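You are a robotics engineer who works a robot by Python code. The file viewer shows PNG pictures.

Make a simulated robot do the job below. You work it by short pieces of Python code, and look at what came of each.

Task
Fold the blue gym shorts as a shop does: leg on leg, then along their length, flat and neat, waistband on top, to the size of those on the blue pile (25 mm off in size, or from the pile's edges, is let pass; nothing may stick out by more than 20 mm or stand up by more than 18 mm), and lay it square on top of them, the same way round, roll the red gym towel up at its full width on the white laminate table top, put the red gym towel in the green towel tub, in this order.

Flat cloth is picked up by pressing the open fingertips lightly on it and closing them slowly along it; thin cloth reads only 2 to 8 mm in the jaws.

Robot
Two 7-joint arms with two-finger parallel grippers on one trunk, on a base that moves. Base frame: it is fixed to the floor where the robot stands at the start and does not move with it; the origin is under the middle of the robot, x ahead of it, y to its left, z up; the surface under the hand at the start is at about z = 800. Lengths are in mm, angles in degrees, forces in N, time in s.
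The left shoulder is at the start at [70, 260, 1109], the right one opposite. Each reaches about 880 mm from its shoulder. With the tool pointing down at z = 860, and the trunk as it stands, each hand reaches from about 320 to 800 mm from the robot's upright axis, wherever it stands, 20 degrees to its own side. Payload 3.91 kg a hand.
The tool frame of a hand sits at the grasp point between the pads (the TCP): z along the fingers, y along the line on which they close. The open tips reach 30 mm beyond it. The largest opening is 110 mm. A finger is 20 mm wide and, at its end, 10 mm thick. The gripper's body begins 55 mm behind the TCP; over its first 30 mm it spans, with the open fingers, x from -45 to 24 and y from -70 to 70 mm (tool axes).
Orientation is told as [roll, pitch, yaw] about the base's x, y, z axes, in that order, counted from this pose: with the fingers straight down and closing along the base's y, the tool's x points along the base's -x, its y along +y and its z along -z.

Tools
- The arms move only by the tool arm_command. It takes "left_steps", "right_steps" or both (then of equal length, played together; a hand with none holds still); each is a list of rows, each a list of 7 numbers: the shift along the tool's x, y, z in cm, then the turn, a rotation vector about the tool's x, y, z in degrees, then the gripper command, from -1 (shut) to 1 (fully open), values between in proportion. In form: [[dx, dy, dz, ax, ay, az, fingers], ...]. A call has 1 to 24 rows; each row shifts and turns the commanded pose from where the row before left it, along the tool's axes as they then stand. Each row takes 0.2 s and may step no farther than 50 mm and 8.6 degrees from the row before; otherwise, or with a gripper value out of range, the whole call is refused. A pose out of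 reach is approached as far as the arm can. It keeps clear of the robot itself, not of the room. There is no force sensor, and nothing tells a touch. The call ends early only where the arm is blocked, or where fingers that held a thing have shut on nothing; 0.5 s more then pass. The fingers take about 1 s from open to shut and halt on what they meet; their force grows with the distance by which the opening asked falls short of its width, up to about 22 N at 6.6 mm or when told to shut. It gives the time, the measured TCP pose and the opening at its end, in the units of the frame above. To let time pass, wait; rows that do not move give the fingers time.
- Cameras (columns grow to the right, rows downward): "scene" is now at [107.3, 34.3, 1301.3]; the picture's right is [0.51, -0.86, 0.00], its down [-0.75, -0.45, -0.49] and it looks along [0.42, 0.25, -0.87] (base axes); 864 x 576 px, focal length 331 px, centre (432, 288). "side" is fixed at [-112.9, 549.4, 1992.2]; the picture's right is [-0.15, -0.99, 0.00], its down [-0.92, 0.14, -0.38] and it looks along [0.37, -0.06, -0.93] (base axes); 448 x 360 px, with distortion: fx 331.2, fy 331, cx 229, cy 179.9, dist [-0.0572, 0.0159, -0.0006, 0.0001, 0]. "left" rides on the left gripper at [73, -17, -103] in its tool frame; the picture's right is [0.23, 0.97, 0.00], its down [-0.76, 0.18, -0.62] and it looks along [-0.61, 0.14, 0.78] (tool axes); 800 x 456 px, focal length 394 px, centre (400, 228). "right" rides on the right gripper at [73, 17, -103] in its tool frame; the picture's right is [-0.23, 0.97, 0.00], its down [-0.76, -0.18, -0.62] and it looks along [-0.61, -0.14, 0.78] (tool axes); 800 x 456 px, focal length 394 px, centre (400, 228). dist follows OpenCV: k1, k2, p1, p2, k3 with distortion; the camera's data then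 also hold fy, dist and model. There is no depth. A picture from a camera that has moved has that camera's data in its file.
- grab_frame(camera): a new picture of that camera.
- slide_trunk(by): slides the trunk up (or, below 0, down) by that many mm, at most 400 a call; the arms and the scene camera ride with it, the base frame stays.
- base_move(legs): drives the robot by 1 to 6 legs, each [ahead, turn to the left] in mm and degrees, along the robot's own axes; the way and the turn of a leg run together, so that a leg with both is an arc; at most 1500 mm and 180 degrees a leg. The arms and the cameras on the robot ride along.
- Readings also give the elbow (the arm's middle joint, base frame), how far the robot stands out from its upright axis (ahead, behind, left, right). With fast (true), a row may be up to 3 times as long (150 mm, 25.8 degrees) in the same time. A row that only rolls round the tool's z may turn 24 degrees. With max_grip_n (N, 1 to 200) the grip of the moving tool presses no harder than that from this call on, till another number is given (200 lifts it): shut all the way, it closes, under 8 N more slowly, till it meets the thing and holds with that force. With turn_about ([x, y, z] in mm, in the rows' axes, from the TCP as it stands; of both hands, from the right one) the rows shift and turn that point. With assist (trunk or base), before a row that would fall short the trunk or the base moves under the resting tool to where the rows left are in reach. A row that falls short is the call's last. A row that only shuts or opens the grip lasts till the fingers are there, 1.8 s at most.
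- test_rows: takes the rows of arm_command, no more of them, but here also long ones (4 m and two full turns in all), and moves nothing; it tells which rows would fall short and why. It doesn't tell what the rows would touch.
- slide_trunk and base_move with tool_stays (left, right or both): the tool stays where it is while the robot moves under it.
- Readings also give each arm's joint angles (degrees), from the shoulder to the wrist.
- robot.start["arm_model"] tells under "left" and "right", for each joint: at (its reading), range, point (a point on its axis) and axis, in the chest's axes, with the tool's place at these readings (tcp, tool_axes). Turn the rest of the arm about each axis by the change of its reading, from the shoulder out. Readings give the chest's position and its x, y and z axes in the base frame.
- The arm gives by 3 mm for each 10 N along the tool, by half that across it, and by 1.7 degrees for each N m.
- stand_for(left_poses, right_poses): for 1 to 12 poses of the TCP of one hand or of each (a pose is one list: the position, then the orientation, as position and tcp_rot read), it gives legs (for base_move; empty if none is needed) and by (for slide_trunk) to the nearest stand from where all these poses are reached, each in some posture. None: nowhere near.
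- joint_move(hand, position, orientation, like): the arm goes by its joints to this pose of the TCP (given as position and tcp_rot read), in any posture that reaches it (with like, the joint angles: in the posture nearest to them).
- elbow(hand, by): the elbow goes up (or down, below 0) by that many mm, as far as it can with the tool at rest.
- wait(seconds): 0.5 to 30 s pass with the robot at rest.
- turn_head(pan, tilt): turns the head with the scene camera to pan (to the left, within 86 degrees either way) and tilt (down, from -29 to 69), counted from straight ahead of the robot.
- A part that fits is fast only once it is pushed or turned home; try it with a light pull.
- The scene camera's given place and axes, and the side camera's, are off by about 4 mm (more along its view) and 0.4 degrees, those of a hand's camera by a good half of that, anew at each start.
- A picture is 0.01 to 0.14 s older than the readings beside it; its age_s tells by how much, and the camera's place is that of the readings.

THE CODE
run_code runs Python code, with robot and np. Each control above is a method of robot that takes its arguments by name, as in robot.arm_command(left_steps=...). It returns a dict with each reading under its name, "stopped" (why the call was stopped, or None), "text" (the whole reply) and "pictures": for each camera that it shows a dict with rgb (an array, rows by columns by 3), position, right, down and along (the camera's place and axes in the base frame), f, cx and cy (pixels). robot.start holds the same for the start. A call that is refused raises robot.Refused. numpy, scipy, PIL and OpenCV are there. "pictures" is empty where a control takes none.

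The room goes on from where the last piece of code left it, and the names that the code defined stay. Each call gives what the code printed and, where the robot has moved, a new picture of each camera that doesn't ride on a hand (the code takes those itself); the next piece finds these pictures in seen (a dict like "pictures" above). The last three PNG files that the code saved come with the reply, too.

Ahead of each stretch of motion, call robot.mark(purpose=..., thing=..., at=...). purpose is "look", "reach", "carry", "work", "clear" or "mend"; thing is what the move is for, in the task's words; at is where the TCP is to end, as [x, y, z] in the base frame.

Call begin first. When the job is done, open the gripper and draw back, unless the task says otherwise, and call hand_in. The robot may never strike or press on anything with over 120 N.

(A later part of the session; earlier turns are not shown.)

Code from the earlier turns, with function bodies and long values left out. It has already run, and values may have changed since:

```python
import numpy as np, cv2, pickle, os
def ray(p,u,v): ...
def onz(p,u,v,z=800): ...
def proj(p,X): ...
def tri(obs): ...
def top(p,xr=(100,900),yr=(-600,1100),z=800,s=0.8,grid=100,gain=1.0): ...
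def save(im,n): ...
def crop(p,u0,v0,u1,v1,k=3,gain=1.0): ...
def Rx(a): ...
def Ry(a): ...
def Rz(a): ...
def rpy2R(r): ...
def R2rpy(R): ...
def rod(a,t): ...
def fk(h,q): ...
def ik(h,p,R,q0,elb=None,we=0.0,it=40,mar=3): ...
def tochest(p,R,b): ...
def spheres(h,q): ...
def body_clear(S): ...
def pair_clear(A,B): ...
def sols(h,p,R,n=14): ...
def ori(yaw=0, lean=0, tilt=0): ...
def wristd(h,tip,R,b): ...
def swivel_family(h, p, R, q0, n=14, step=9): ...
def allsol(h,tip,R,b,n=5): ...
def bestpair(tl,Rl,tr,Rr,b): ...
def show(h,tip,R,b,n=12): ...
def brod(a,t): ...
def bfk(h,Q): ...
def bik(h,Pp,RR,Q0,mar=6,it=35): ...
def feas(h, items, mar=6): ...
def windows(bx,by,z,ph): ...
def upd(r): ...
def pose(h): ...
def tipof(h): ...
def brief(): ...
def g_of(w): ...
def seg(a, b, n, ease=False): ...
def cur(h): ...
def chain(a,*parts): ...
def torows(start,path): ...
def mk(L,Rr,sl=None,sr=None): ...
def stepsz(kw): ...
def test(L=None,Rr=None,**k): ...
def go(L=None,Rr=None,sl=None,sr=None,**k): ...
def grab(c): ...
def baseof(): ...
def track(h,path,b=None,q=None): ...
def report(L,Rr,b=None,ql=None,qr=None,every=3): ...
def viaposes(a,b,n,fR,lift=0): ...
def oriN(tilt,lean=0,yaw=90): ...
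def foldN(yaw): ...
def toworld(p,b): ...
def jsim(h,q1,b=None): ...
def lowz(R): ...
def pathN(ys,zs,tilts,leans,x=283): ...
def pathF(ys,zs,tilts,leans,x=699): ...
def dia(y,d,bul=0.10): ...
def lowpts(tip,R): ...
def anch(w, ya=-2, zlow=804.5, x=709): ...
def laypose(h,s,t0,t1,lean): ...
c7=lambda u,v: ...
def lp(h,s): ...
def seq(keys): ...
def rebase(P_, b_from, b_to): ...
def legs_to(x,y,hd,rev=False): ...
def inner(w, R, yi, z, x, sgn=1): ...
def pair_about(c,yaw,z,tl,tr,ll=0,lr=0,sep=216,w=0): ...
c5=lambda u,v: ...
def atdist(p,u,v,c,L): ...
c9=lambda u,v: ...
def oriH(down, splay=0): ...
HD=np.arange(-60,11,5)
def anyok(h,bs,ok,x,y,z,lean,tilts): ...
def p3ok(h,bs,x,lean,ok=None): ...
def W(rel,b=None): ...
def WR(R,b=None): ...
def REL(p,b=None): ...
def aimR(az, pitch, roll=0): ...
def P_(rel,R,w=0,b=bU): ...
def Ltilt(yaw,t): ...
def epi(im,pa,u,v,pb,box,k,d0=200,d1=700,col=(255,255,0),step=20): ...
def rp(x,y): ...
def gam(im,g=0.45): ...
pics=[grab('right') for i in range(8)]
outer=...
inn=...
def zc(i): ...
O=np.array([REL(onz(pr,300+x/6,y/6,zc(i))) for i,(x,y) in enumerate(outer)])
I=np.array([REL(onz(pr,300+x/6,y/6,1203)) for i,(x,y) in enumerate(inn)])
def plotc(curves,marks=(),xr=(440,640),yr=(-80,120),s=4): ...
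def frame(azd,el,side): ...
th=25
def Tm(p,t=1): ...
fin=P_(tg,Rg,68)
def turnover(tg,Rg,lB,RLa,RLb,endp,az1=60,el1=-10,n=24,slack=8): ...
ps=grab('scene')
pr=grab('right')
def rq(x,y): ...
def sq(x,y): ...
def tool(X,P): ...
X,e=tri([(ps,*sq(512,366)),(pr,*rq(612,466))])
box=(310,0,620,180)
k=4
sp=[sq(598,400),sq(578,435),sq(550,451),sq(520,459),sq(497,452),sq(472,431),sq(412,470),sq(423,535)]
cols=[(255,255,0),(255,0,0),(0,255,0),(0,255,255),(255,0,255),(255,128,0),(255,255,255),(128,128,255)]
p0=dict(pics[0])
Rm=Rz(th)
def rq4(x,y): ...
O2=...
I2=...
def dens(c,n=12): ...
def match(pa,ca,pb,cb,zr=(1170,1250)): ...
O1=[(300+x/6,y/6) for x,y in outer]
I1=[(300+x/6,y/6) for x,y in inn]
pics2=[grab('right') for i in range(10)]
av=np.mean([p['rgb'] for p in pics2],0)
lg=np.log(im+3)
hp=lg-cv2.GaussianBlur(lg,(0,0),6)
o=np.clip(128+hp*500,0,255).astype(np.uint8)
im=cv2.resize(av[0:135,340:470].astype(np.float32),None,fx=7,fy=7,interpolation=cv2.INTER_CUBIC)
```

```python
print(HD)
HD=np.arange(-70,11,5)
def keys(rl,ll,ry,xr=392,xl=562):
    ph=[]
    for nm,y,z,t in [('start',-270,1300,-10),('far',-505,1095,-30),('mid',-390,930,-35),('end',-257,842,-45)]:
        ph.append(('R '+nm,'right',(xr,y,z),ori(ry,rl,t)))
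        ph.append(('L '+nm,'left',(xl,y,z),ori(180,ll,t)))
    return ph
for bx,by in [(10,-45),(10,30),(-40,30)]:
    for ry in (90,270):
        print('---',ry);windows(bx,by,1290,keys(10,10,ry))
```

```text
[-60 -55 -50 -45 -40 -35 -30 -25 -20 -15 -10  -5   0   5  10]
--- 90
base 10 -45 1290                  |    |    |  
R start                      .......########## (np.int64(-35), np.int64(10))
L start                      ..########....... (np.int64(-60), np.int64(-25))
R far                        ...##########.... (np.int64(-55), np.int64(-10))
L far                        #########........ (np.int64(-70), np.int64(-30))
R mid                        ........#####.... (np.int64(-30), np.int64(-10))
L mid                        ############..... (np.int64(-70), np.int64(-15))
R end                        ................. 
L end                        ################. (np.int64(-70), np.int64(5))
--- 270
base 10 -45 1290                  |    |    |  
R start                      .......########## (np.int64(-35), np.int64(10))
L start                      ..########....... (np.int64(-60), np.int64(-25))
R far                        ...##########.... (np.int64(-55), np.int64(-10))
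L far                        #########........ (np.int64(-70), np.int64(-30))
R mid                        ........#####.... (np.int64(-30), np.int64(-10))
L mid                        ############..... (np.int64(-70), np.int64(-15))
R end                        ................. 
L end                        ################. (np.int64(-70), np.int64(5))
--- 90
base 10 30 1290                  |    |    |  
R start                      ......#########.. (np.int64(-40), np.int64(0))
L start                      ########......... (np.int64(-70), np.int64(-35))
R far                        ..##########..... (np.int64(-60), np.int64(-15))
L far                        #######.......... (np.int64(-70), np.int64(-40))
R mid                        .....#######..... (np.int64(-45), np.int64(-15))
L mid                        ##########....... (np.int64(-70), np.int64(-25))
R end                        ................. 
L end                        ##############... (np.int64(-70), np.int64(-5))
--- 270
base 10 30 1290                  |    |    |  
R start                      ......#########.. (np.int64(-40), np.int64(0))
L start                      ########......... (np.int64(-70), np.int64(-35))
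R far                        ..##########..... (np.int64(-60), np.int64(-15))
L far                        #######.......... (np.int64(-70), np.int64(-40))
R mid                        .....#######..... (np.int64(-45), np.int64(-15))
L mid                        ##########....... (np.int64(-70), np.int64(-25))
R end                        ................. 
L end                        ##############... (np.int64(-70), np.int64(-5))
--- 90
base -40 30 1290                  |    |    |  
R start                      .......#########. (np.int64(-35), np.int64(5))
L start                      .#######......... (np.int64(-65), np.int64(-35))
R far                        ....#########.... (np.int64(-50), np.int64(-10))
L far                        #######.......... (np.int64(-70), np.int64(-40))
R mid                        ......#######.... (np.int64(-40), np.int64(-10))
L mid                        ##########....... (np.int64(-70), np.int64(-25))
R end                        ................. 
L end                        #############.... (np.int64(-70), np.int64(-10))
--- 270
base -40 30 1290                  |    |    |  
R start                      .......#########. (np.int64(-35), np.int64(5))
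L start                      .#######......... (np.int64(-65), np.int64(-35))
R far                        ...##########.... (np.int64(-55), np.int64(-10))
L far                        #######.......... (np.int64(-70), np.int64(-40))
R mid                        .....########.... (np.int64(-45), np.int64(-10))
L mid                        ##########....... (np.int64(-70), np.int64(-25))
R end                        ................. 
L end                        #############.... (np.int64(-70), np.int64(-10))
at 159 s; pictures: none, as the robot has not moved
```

```python
for bx,by in [(10,-45),(10,30),(-40,30)]:
  for z in (1290,1220,1150,1080):
    ph=[('R end t%d l%d'%(t,l),'right',(392,-257,842),ori(90,l,t)) for t in(-20,-35,-50) for l in (0,15)]
    ph+=[('L end','left',(562,-257,842),ori(180,10,-40)),('R far','right',(392,-505,1095),ori(90,10,-30)),('L far','left',(562,-505,1095),ori(180,10,-30))]
    windows(bx,by,z,ph)
```

```text
np.int64(-10), np.int64(10))
R end t-35 l15               ................. 
R end t-50 l0                ................. 
R end t-50 l15               ................. 
L end                        ################. (np.int64(-70), np.int64(5))
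R far                        ...##########.... (np.int64(-55), np.int64(-10))
L far                        #########........ (np.int64(-70), np.int64(-30))
base 10 -45 1220                  |    |    |  
R end t-20 l0                .........######## (np.int64(-25), np.int64(10))
R end t-20 l15               .........#######. (np.int64(-25), np.int64(5))
R end t-35 l0                ............##### (np.int64(-10), np.int64(10))
R end t-35 l15               ..............##. (np.int64(0), np.int64(5))
R end t-50 l0                ................. 
R end t-50 l15               ................. 
L end                        ################. (np.int64(-70), np.int64(5))
R far                        ....#########.... (np.int64(-50), np.int64(-10))
L far                        #########........ (np.int64(-70), np.int64(-30))
base 10 -45 1150                  |    |    |  
R end t-20 l0                .........#######. (np.int64(-25), np.int64(5))
R end t-20 l15               .........#####... (np.int64(-25), np.int64(-5))
R end t-35 l0                ............##### (np.int64(-10), np.int64(10))
R end t-35 l15               .............##.. (np.int64(-5), np.int64(0))
R end t-50 l0                ...............## (np.int64(5), np.int64(10))
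R end t-50 l15               ................. 
L end                        ..##############. (np.int64(-60), np.int64(5))
R far                        .....########.... (np.int64(-45), np.int64(-10))
L far                        ########......... (np.int64(-70), np.int64(-35))
base 10 -45 1080                  |    |    |  
R end t-20 l0                .........#######. (np.int64(-25), np.int64(5))
R end t-20 l15               ........#####.... (np.int64(-30), np.int64(-10))
R end t-35 l0                ............##### (np.int64(-10), np.int64(10))
R end t-35 l15               .............#... (np.int64(-5), np.int64(-5))
R end t-50 l0                ...............## (np.int64(5), np.int64(10))
R end t-50 l15               ................. 
L end                        ...#############. (np.int64(-55), np.int64(5))
R far                        ......#######.... (np.int64(-40), np.int64(-10))
L far                        #######.......... (np.int64(-70), np.int64(-40))
base 10 30 1290                  |    |    |  
R end t-20 l0                .......########## (np.int64(-35), np.int64(10))
R end t-20 l15               .....##########.. (np.int64(-45), np.int64(0))
R end t-35 l0                ..........####### (np.int64(-20), np.int64(10))
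R end t-35 l15               ................. 
R end t-50 l0                ................. 
R end t-50 l15               ................. 
L end                        ##############... (np.int64(-70), np.int64(-5))
R far                        ..##########..... (np.int64(-60), np.int64(-15))
L far                        #######.......... (np.int64(-70), np.int64(-40))
base 10 30 1220                  |    |    |  
R end t-20 l0                .......########## (np.int64(-35), np.int64(10))
R end t-20 l15               ......#########.. (np.int64(-40), np.int64(0))
R end t-35 l0                ..........####### (np.int64(-20), np.int64(10))
R end t-35 l15               ...........##.... (np.int64(-15), np.int64(-10))
R end t-50 l0                ................. 
R end t-50 l15               ................. 
L end                        ##############... (np.int64(-70), np.int64(-5))
R far                        ...#########..... (np.int64(-55), np.int64(-15))
L far                        #######.......... (np.int64(-70), np.int64(-40))
base 10 30 1150                  |    |    |  
R end t-20 l0                .......########.. (np.int64(-35), np.int64(0))
R end t-20 l15               ......#######.... (np.int64(-40), np.int64(-10))
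R end t-35 l0                ..........######. (np.int64(-20), np.int64(5))
R end t-35 l15               ..........####... (np.int64(-20), np.int64(-5))
R end t-50 l0                ................. 
R end t-50 l15               ................. 
L end                        ###############.. (np.int64(-70), np.int64(0))
R far                        ....########..... (np.int64(-50), np.int64(-15))
L far                        #######.......... (np.int64(-70), np.int64(-40))
base 10 30 1080                  |    |    |  
R end t-20 l0                .......########.. (np.int64(-35), np.int64(0))
R end t-20 l15               .....#######..... (np.int64(-45), np.int64(-15))
R end t-35 l0                ..........#####.. (np.int64(-20), np.int64(0))
R end t-35 l15               ..........###.... (np.int64(-20), np.int64(-10))
R end t-50 l0                .............###. (np.int64(-5), np.int64(5))
R end t-50 l15               ................. 
L end                        .##############.. (np.int64(-65), np.int64(0))
R far                        .....######...... (np.int64(-45), np.int64(-20))
L far                        ######........... (np.int64(-70), np.int64(-45))
base -40 30 1290                  |    |    |  
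R end t-20 l0                ........######### (np.int64(-30), np.int64(10))
R end t-20 l15               ......########### (np.int64(-40), np.int64(10))
R end t-35 l0                ..........####### (np.int64(-20), np.int64(10))
R end t-35 l15               ........#.###.... (np.int64(-30), np.int64(-10))
R end t-50 l0                ................. 
R end t-50 l15               ................. 
L end                        #############.... (np.int64(-70), np.int64(-10))
R far                        ....#########.... (np.int64(-50), np.int64(-10))
L far                        #######.......... (np.int64(-70), np.int64(-40))
base -40 30 1220                  |    |    |  
R end t-20 l0                ........######### (np.int64(-30), np.int64(10))
R end t-20 l15               ......########### (np.int64(-40), np.int64(10))
R end t-35 l0                ..........####### (np.int64(-20), np.int64(10))
R end t-35 l15               ..........####... (np.int64(-20), np.int64(-5))
R end t-50 l0                ................. 
R end t-50 l15               ................. 
L end                        ##############... (np.int64(-70), np.int64(-5))
R far                        ....#########.... (np.int64(-50), np.int64(-10))
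L far                        ######........... (np.int64(-70), np.int64(-45))
base -40 30 1150                  |    |    |  
R end t-20 l0                ........######### (np.int64(-30), np.int64(10))
R end t-20 l15               ......#########.. (np.int64(-40), np.int64(0))
R end t-35 l0                ..........####### (np.int64(-20), np.int64(10))
R end t-35 l15               ..........######. (np.int64(-20), np.int64(5))
R end t-50 l0                ................. 
R end t-50 l15               ................. 
L end                        ##############... (np.int64(-70), np.int64(-5))
R far                        .....#######..... (np.int64(-45), np.int64(-15))
L far                        ######........... (np.int64(-70), np.int64(-45))
base -40 30 1080                  |    |    |  
R end t-20 l0                ........######### (np.int64(-30), np.int64(10))
R end t-20 l15               ......########... (np.int64(-40), np.int64(-5))
R end t-35 l0                ..........####### (np.int64(-20), np.int64(10))
R end t-35 l15               .........######.. (np.int64(-25), np.int64(0))
R end t-50 l0                ................. 
R end t-50 l15               .............#... (np.int64(-5), np.int64(-5))
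L end                        ##############... (np.int64(-70), np.int64(-5))
R far                        ......#####...... (np.int64(-40), np.int64(-20))
L far                        #####............ (np.int64(-70), np.int64(-50))
at 159 s; pictures: none, as the robot has not moved
```

```python
av=np.mean([p['rgb'] for p in pics],0)
im=av[0:135,350:470].astype(np.float32).mean(2)
lg=np.log(im+2); hp=lg-cv2.GaussianBlur(lg,(0,0),2.5)
o=np.clip(128+hp*700,0,255).astype(np.uint8)
save(cv2.cvtColor(cv2.resize(o,None,fx=7,fy=7,interpolation=cv2.INTER_CUBIC),cv2.COLOR_GRAY2RGB),'a_right.png')
im=cv2.resize(av[0:135,350:470].astype(np.float32),None,fx=7,fy=7,interpolation=cv2.INTER_CUBIC)
save(np.clip(im*9,0,255).astype(np.uint8),'a_r2.png')
av=np.mean([p['rgb'] for p in pics2],0)
im=cv2.resize(av[0:230,420:800].astype(np.float32),None,fx=3,fy=3,interpolation=cv2.INTER_CUBIC)
save(gam(np.clip(im,0,255),0.55),'a_r3.png')
```

```text
at 159 s; pictures: a_right.png, a_r2.png, a_r3.png
```

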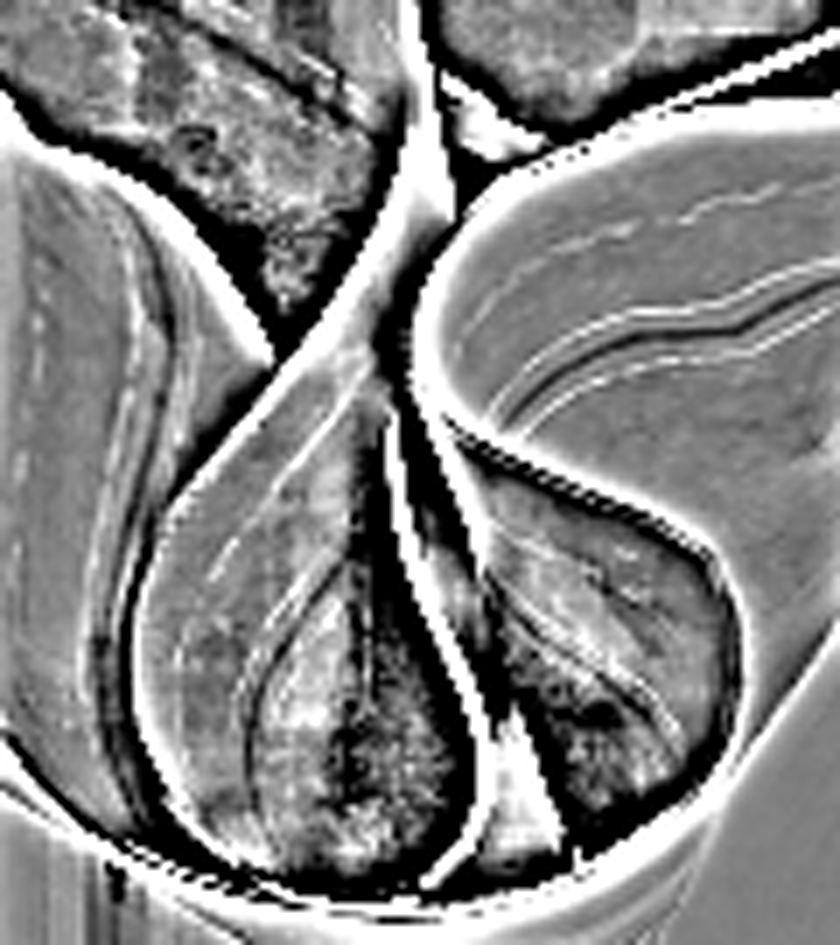

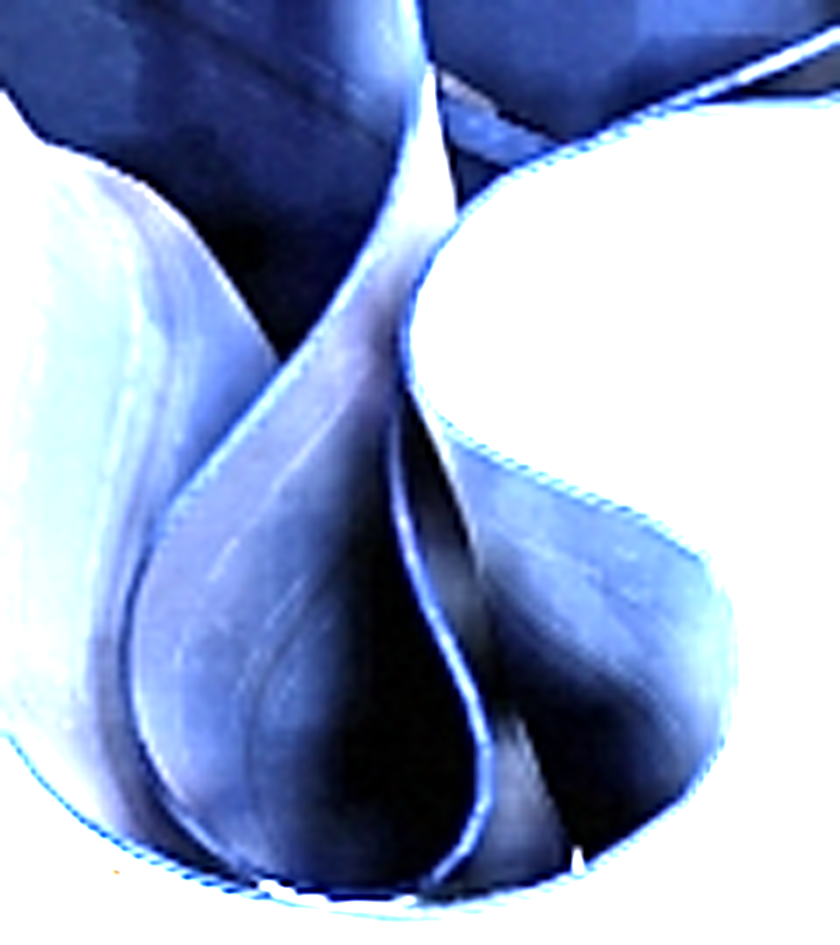

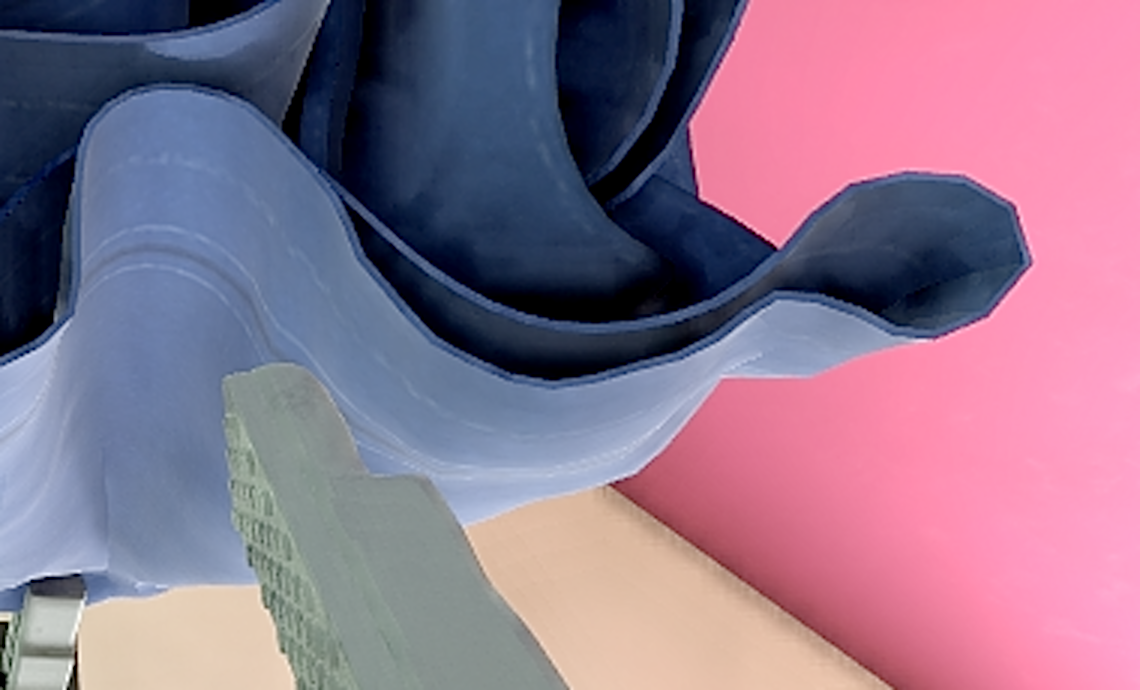

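```python
Rg=frame(33,37,10)
tg=np.array([541,-10.8,1247.3])
pre=P_(tg-62*Rg[:,2],Rg,72); fin=P_(tg,Rg,72)
Rp=seg(cur('right'),pre,4)+seg(pre,fin,5,True)
robot.mark(purpose='reach',thing='blue gym shorts: waistband',at=[float(x) for x in fin[0]-30*fin[1][:,2]])
r=go(None,Rp)
ps=grab('scene'); pr=grab('right'); pl=grab('left')
save(crop(ps,200,130,440,330,4,1.5),'a_scene.png'); save(gam(crop(pr,200,0,650,330,3,1.0),0.6),'a_right.png'); save(crop(pl,100,0,500,250,3,1.6),'a_left.png')
```

```text
right tip - aim [-0.1  0.2  0.6]
t 161.0 stopped None base [3.4, -404.4, 27.6] chest z 1398.9
  left tip [ 468.2 -107.9 1447.8] rot [20.0, 0.1, -37.6] w 6.4 q [147.2, -6.7, -122.1, 77.4, -73.7, 44.0, 99.7]
  right tip [ 487.7 -163.1 1247.9] rot [-163.8, -51.9, -132.2] w 73.1 q [38.9, 24.3, -85.8, 105.0, 55.3, 8.3, 20.5]
at 161 s; pictures: scene, side, a_scene.png, a_right.png, a_left.png
```

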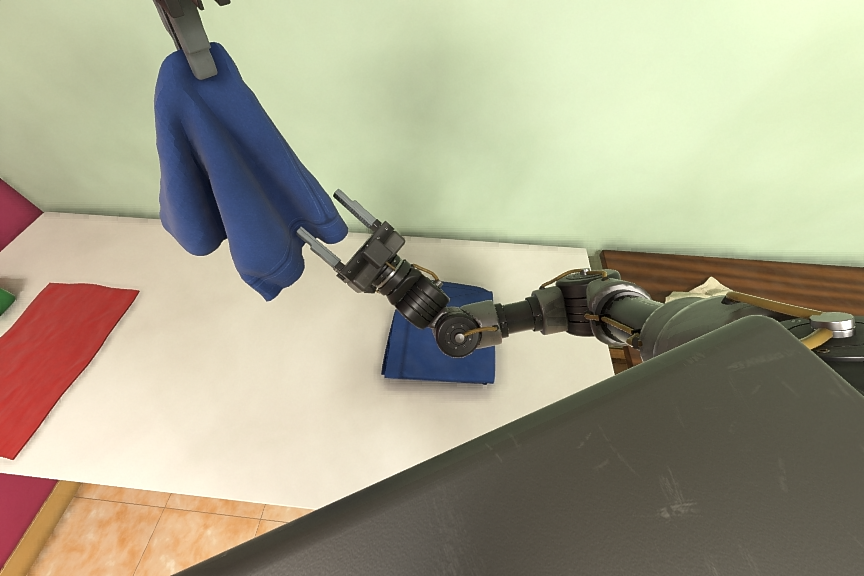

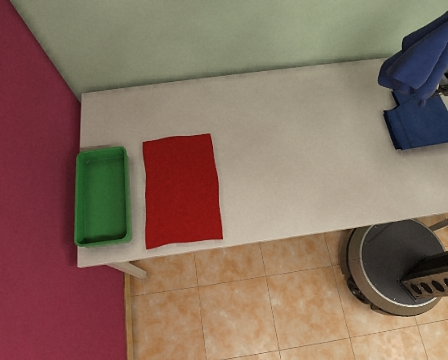

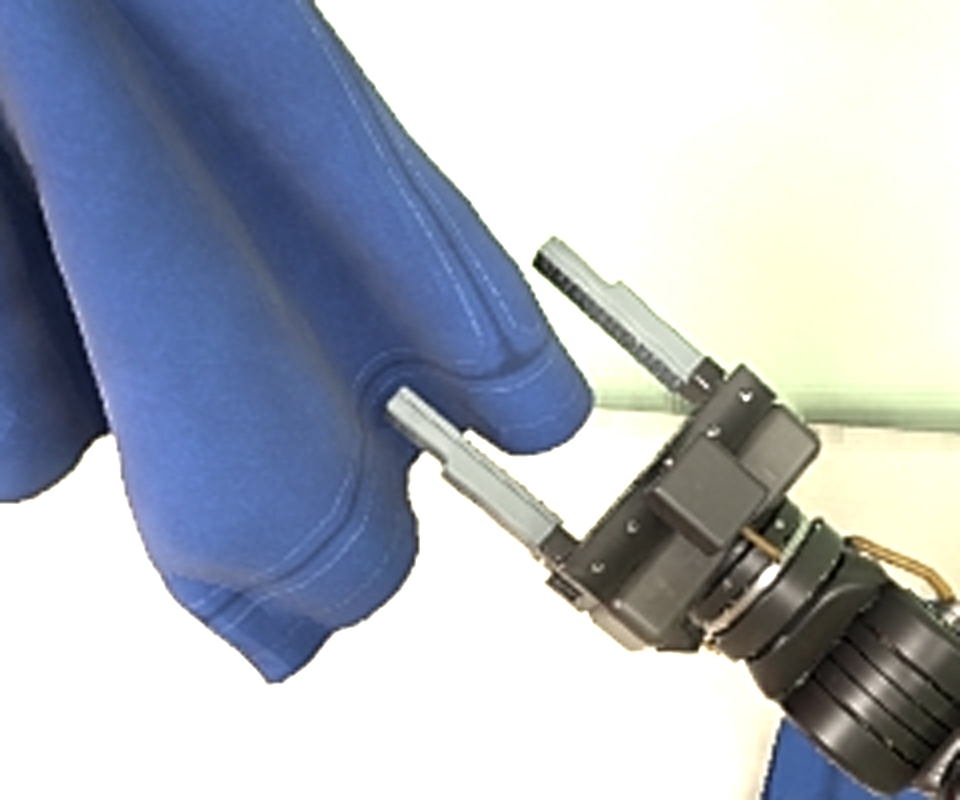

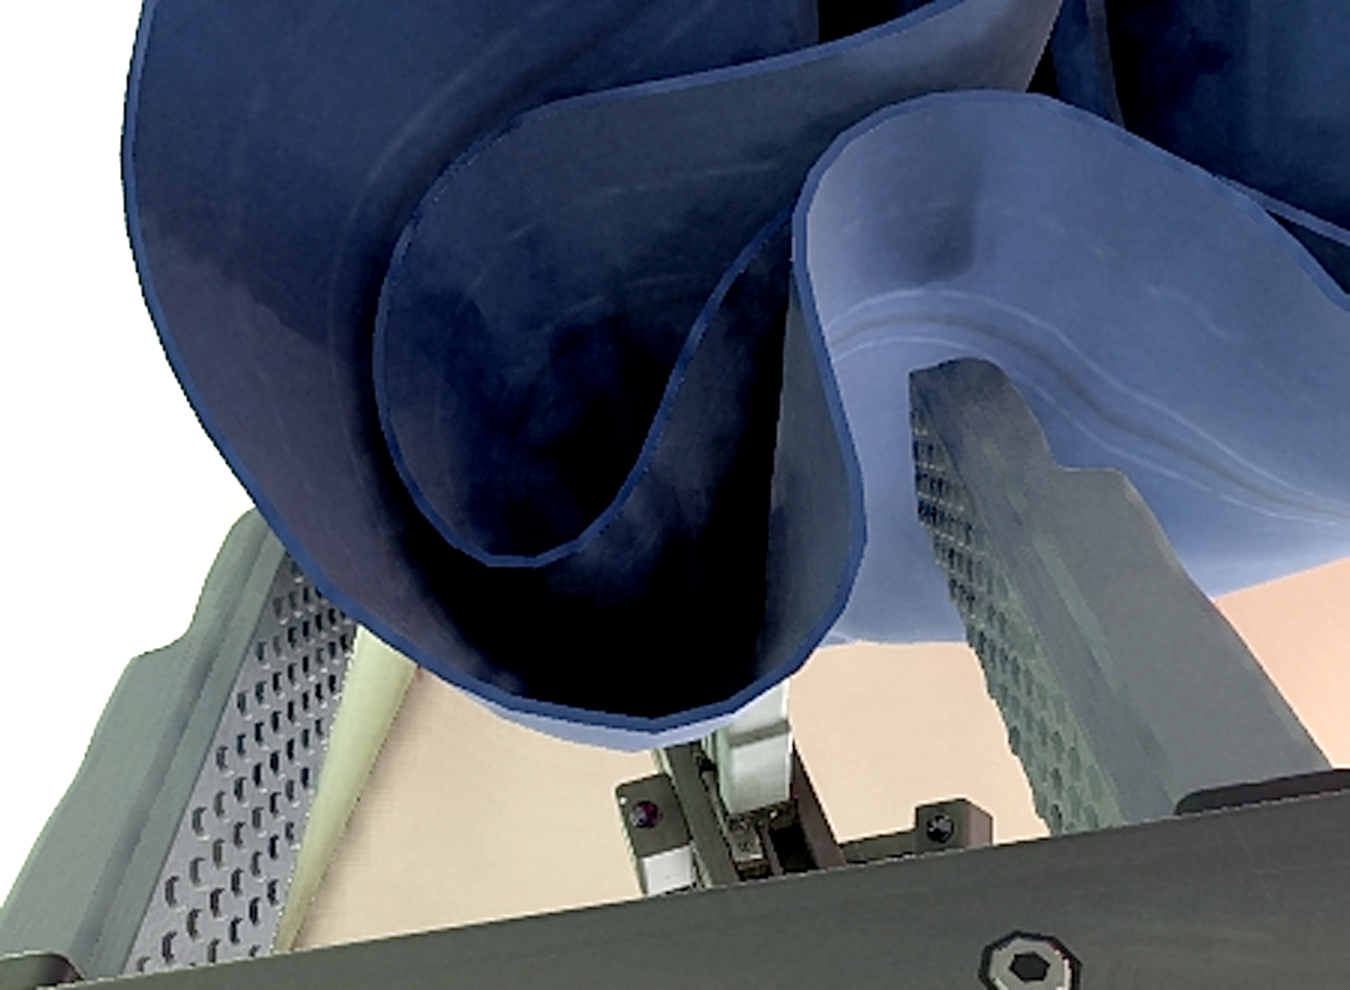

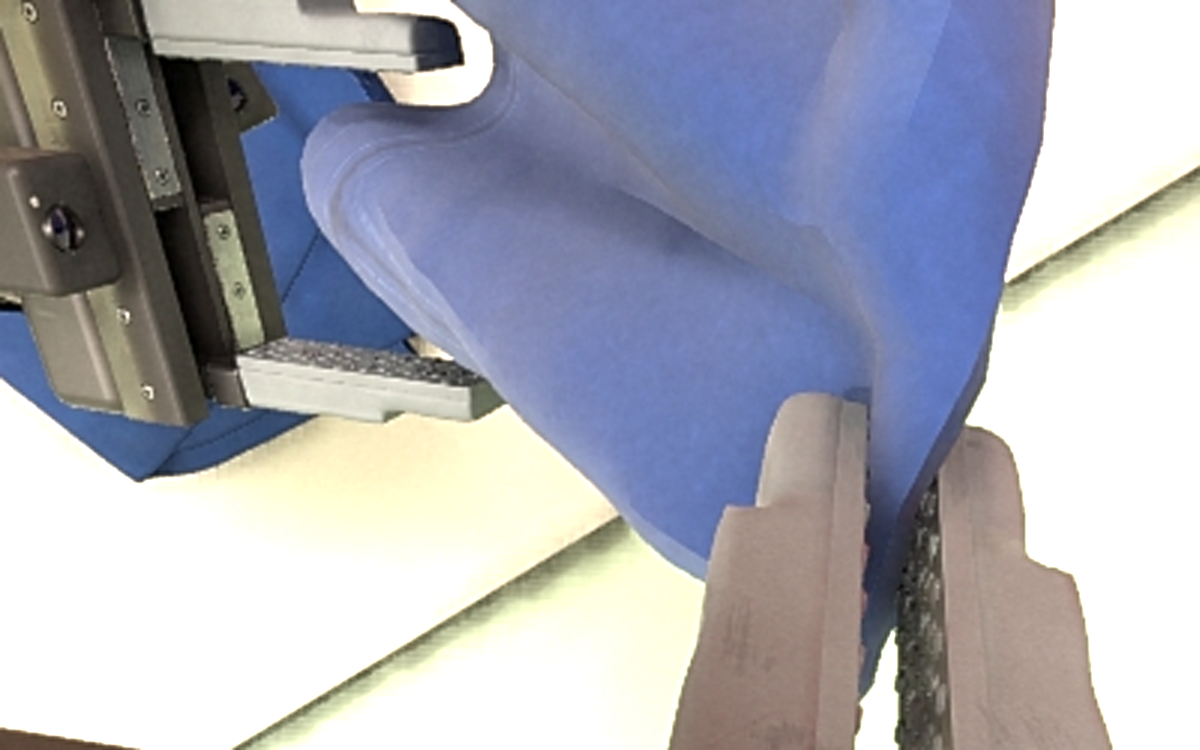

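```python
I3=[rq(*p) for p in [(960,0),(860,38),(750,65),(640,88),(540,110),(460,160),(405,230),(380,330),(385,430),(410,495),(455,540),(500,562),(560,558),(605,525),(640,465),(675,385),(710,305),(750,250),(790,212)]]
O3=[rq(*p) for p in [(145,0),(127,150),(140,280),(200,420),(265,510),(325,595),(400,645),(480,695),(570,715),(655,722),(730,708),(790,665),(840,600),(860,520),(845,400),(815,320),(798,230),(820,160),(880,112),(960,93),(1040,97),(1120,130)]]
p2=pics2[0]
def tl(xs): return [tool(W(x),fin).round().tolist() for x in xs]
for m in match(pr,I3,p2,I2): print('I',[x.tolist() for x in m[:3]],tl(m[:3]))
for m in match(pr,O3,p2,O2): print('O',[x.tolist() for x in m[:3]],tl(m[:3]))
```

```text
I [[535.0, 25.0, 1191.0]] [[48.0, 43.0, -18.0]]
I [[541.0, 20.0, 1196.0]] [[47.0, 34.0, -14.0]]
I [[550.0, 16.0, 1203.0]] [[46.0, 25.0, -7.0]]
I [[556.0, 7.0, 1206.0]] [[45.0, 14.0, -6.0]]
I [[566.0, 3.0, 1214.0]] [[44.0, 4.0, 3.0]]
I [[572.0, -5.0, 1220.0]] [[41.0, -7.0, 6.0]]
I [[571.0, -14.0, 1223.0]] [[36.0, -14.0, 2.0]]
I [[559.0, -26.0, 1217.0], [561.0, -25.0, 1220.0]] [[31.0, -17.0, -15.0], [30.0, -18.0, -11.0]]
I [[558.0, -30.0, 1232.0], [560.0, -29.0, 1236.0], [562.0, -28.0, 1240.0]] [[18.0, -22.0, -9.0], [16.0, -23.0, -5.0], [14.0, -24.0, -0.0]]
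I [] []
I [[519.0, -41.0, 1174.0], [519.0, -41.0, 1176.0], [520.0, -41.0, 1177.0]] [[38.0, -0.0, -73.0], [37.0, -1.0, -72.0], [37.0, -2.0, -70.0]]
I [[535.0, -31.0, 1227.0]] [[8.0, -10.0, -26.0]]
I [[530.0, -26.0, 1224.0]] [[9.0, -3.0, -28.0]]
I [[529.0, -21.0, 1224.0]] [[9.0, 2.0, -26.0]]
I [[533.0, -13.0, 1225.0]] [[12.0, 6.0, -19.0]]
I [[536.0, -5.0, 1220.0], [536.0, -5.0, 1222.0]] [[20.0, 12.0, -16.0], [18.0, 12.0, -15.0]]
I [[540.0, 3.0, 1220.0]] [[24.0, 17.0, -10.0]]
I [[541.0, 10.0, 1218.0]] [[27.0, 22.0, -6.0]]
I [] []
O [] []
O [] []
O [[543.0, -46.0, 1170.0], [545.0, -45.0, 1174.0]] [[54.0, -17.0, -63.0], [53.0, -18.0, -59.0]]
O [[546.0, -47.0, 1190.0], [548.0, -47.0, 1194.0], [551.0, -47.0, 1198.0]] [[40.0, -23.0, -50.0], [38.0, -24.0, -46.0], [37.0, -27.0, -42.0]]
O [[545.0, -47.0, 1206.0], [547.0, -47.0, 1210.0], [549.0, -47.0, 1213.0]] [[27.0, -25.0, -41.0], [25.0, -27.0, -37.0], [24.0, -28.0, -34.0]]
O [[532.0, -48.0, 1200.0], [533.0, -48.0, 1202.0]] [[24.0, -18.0, -53.0], [23.0, -19.0, -51.0]]
O [[527.0, -46.0, 1206.0], [528.0, -46.0, 1208.0]] [[17.0, -14.0, -52.0], [16.0, -15.0, -50.0]]
O [[518.0, -44.0, 1204.0], [519.0, -44.0, 1205.0]] [[14.0, -8.0, -57.0], [14.0, -8.0, -56.0]]
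O [[513.0, -39.0, 1207.0]] [[10.0, -1.0, -56.0]]
O [[508.0, -34.0, 1208.0]] [[7.0, 5.0, -56.0]]
O [[504.0, -28.0, 1206.0]] [[7.0, 13.0, -56.0]]
O [[504.0, -21.0, 1209.0]] [[6.0, 18.0, -51.0]]
O [[506.0, -12.0, 1212.0]] [[7.0, 24.0, -43.0]]
O [[511.0, -4.0, 1214.0], [511.0, -4.0, 1216.0]] [[10.0, 28.0, -35.0], [9.0, 27.0, -33.0]]
O [[519.0, -1.0, 1206.0], [519.0, 1.0, 1209.0]] [[22.0, 27.0, -33.0], [20.0, 28.0, -30.0]]
O [[527.0, 4.0, 1208.0]] [[26.0, 27.0, -24.0]]
O [[535.0, 9.0, 1206.0]] [[33.0, 27.0, -18.0]]
O [[539.0, 16.0, 1206.0]] [[37.0, 30.0, -12.0]]
O [[538.0, 23.0, 1205.0]] [[39.0, 37.0, -9.0]]
O [[533.0, 27.0, 1201.0], [534.0, 28.0, 1203.0], [535.0, 30.0, 1206.0]] [[40.0, 44.0, -13.0], [39.0, 44.0, -10.0], [38.0, 44.0, -7.0]]
O [[525.0, 26.0, 1194.0], [526.0, 27.0, 1196.0], [527.0, 29.0, 1198.0]] [[40.0, 48.0, -22.0], [40.0, 48.0, -20.0], [39.0, 49.0, -17.0]]
O [[512.0, 9.0, 1174.0], [513.0, 11.0, 1176.0], [513.0, 12.0, 1176.0]] [[45.0, 45.0, -51.0], [44.0, 45.0, -48.0], [45.0, 46.0, -48.0]]
at 161 s; pictures: none, as the robot has not moved
```

```python
a=cur('right')
f2=(fin[0]+fin[1]@np.array([3,0,3.]),fin[1],0)
Rp=seg(a,(f2[0],f2[1],56),2)+seg((f2[0],f2[1],56),f2,7)+[f2]
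r=go(None,Rp)
ps=grab('scene'); pr=grab('right'); pl=grab('left')
save(crop(ps,200,130,440,330,4,1.5),'a_scene.png'); save(gam(crop(pr,200,0,650,330,3,1.0),0.6),'a_right.png'); save(crop(pl,100,0,500,250,3,1.6),'a_left.png')
```

```text
right tip - aim [ 0.2  0.2 -0.5]
t 165.1 stopped None base [3.4, -404.4, 27.6] chest z 1398.9
  left tip [ 468.3 -108.2 1447.8] rot [20.0, 0.1, -37.6] w 6.4 q [147.2, -6.7, -122.1, 77.5, -73.7, 44.0, 99.8]
  right tip [ 490.2 -159.6 1246.2] rot [-163.5, -51.8, -132.4] w 10.1 q [39.0, 23.8, -85.4, 103.8, 54.9, 8.9, 21.0]
at 166 s; pictures: scene, side, a_scene.png, a_right.png, a_left.png
```

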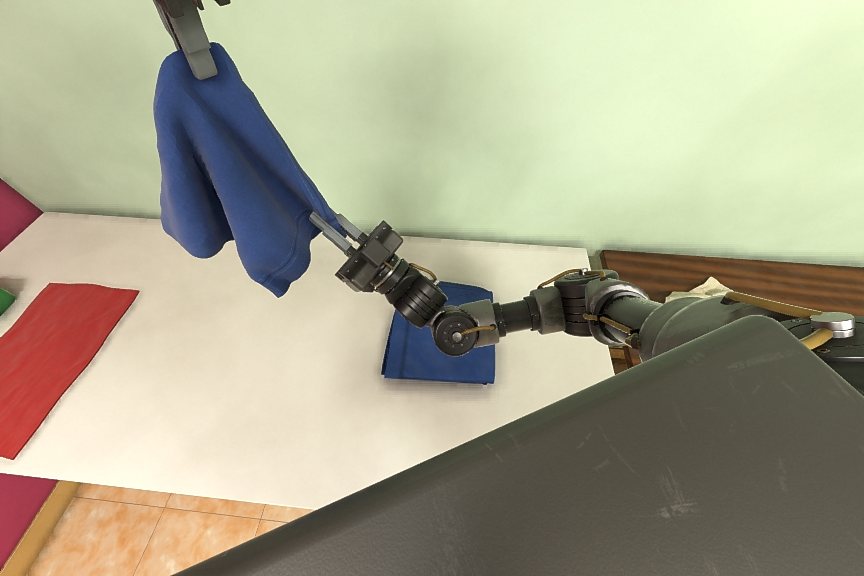

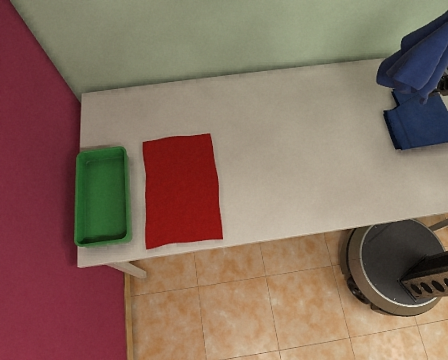

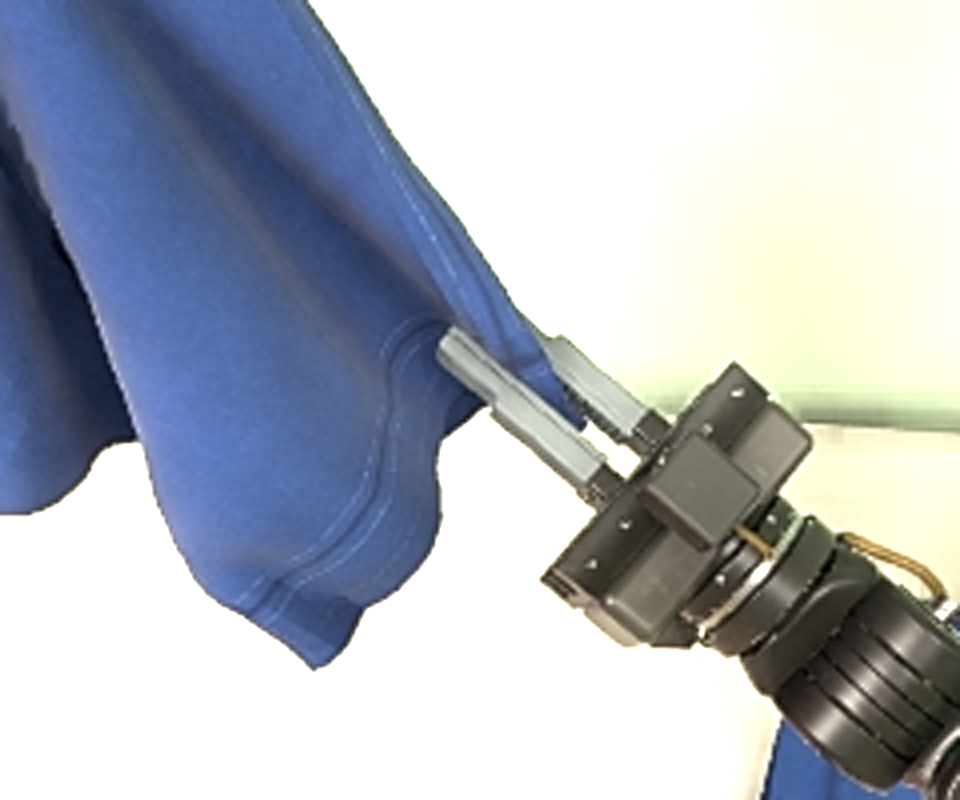

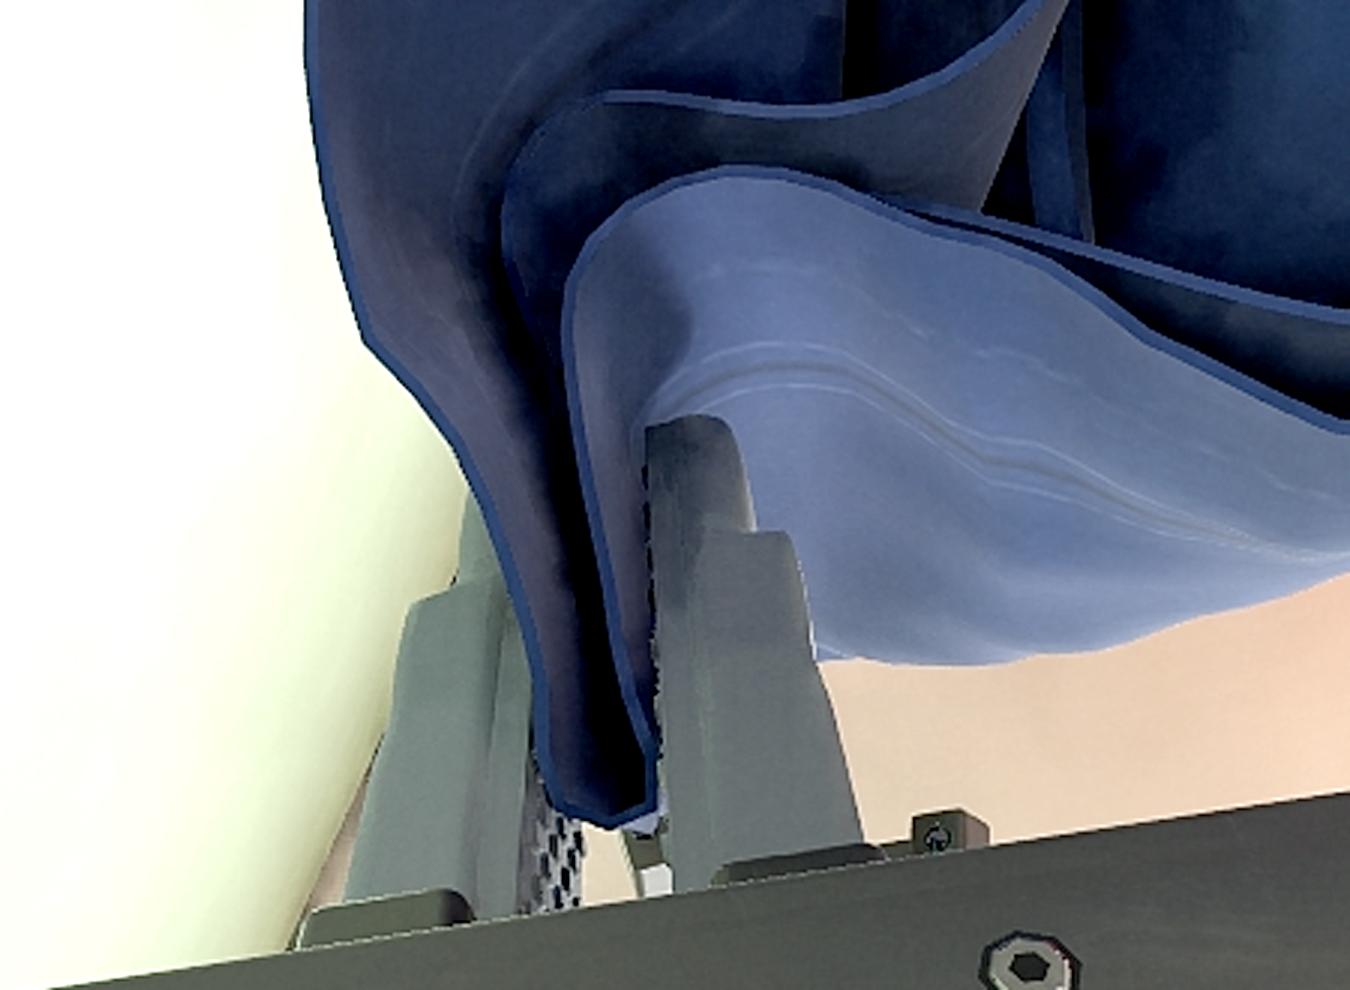

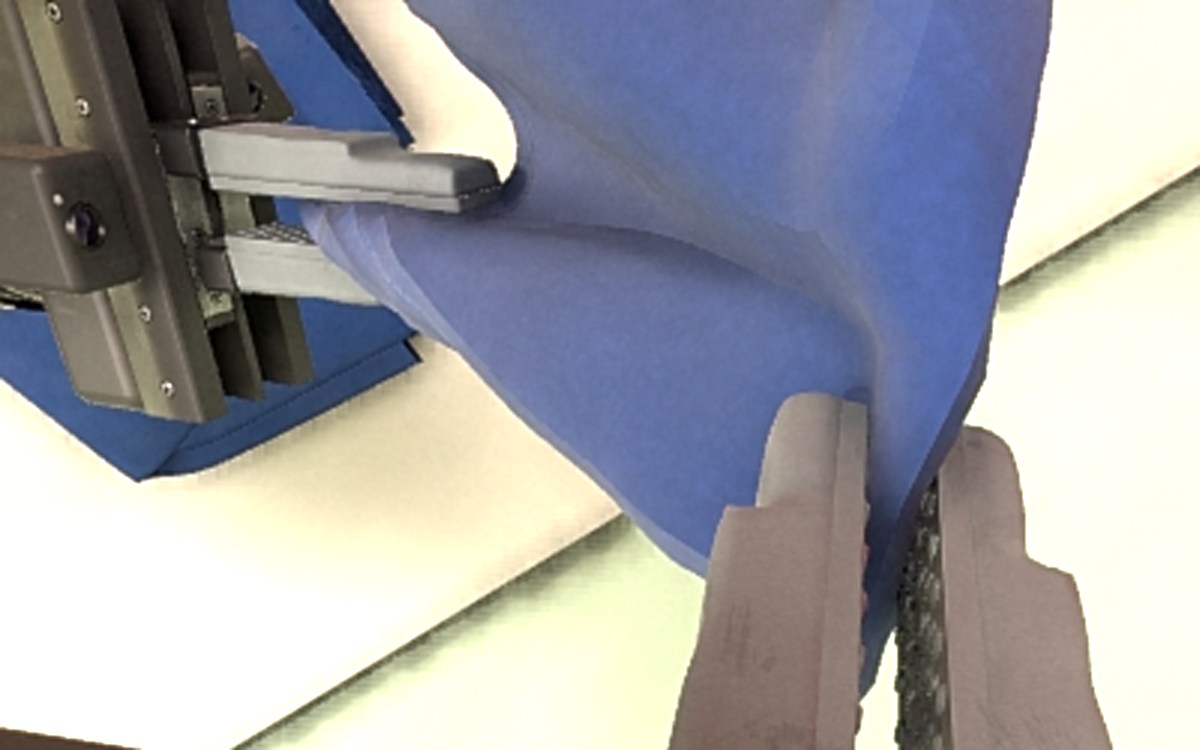

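```python
r=robot.grab_frame(camera='right'); print(r['text'][:1200])
pics3=[grab('right') for i in range(6)]
av=np.mean([p['rgb'] for p in pics3],0)
im=cv2.resize(av[20:310,330:470].astype(np.float32),None,fx=4,fy=4,interpolation=cv2.INTER_CUBIC)
save(gam(np.clip(im*3,0,255),0.6),'a_right.png')
```

```text
taken
at 166 s; pictures: a_right.png
```

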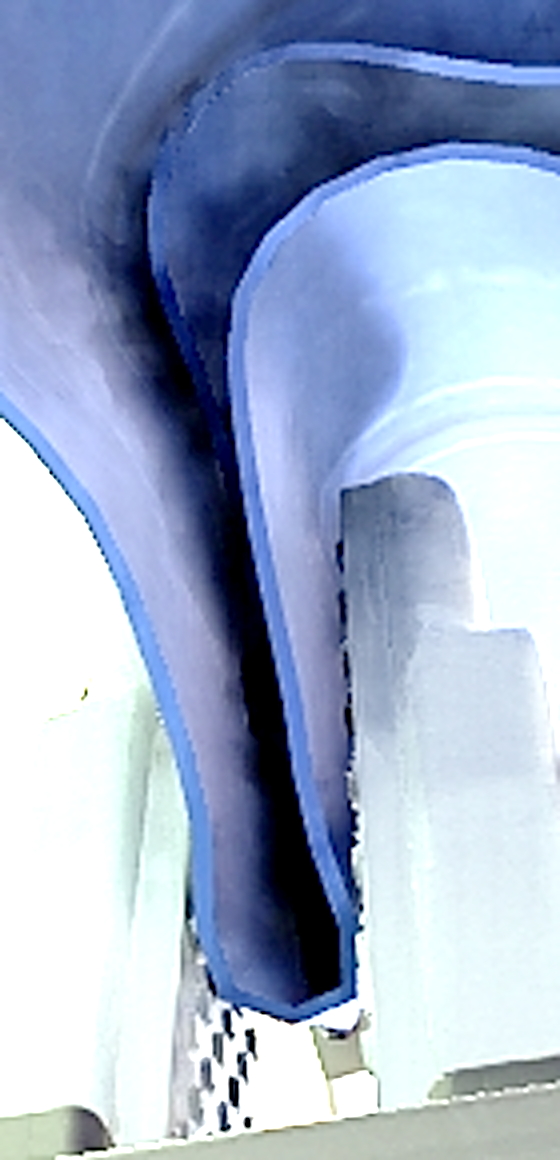

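```python
R3=f2[1]@Ry(-19)
t3=f2[0]+f2[1]@np.array([0,0,1.])
a=(f2[0],f2[1],10)
o1=(f2[0],f2[1],64)
o2=(t3,R3,68)
Rp=seg(a,o1,3)+seg(o1,o2,4,True)
robot.mark(purpose='mend',thing='blue gym shorts: waistband',at=[float(x) for x in t3-30*R3[:,2]])
r=go(None,Rp,sr=a)
ps=grab('scene'); pr=grab('right'); pl=grab('left')
save(crop(ps,200,130,440,330,4,1.5),'a_scene.png'); save(gam(crop(pr,200,0,650,330,3,1.0),0.6),'a_right.png'); save(crop(pl,100,0,500,250,3,1.6),'a_left.png')
```

```text
right tip - aim [-0.1 -0.2 -0.6]
t 168.4 stopped None base [3.4, -404.4, 27.6] chest z 1398.9
  left tip [ 468.3 -108.2 1447.8] rot [20.0, 0.1, -37.6] w 6.4 q [147.2, -6.8, -122.1, 77.4, -73.7, 44.0, 99.8]
  right tip [ 490.2 -159.1 1246.7] rot [-167.8, -33.4, -126.4] w 67.0 q [35.8, 14.0, -79.2, 82.5, 62.3, 35.4, 33.1]
at 169 s; pictures: scene, side, a_scene.png, a_right.png, a_left.png
```

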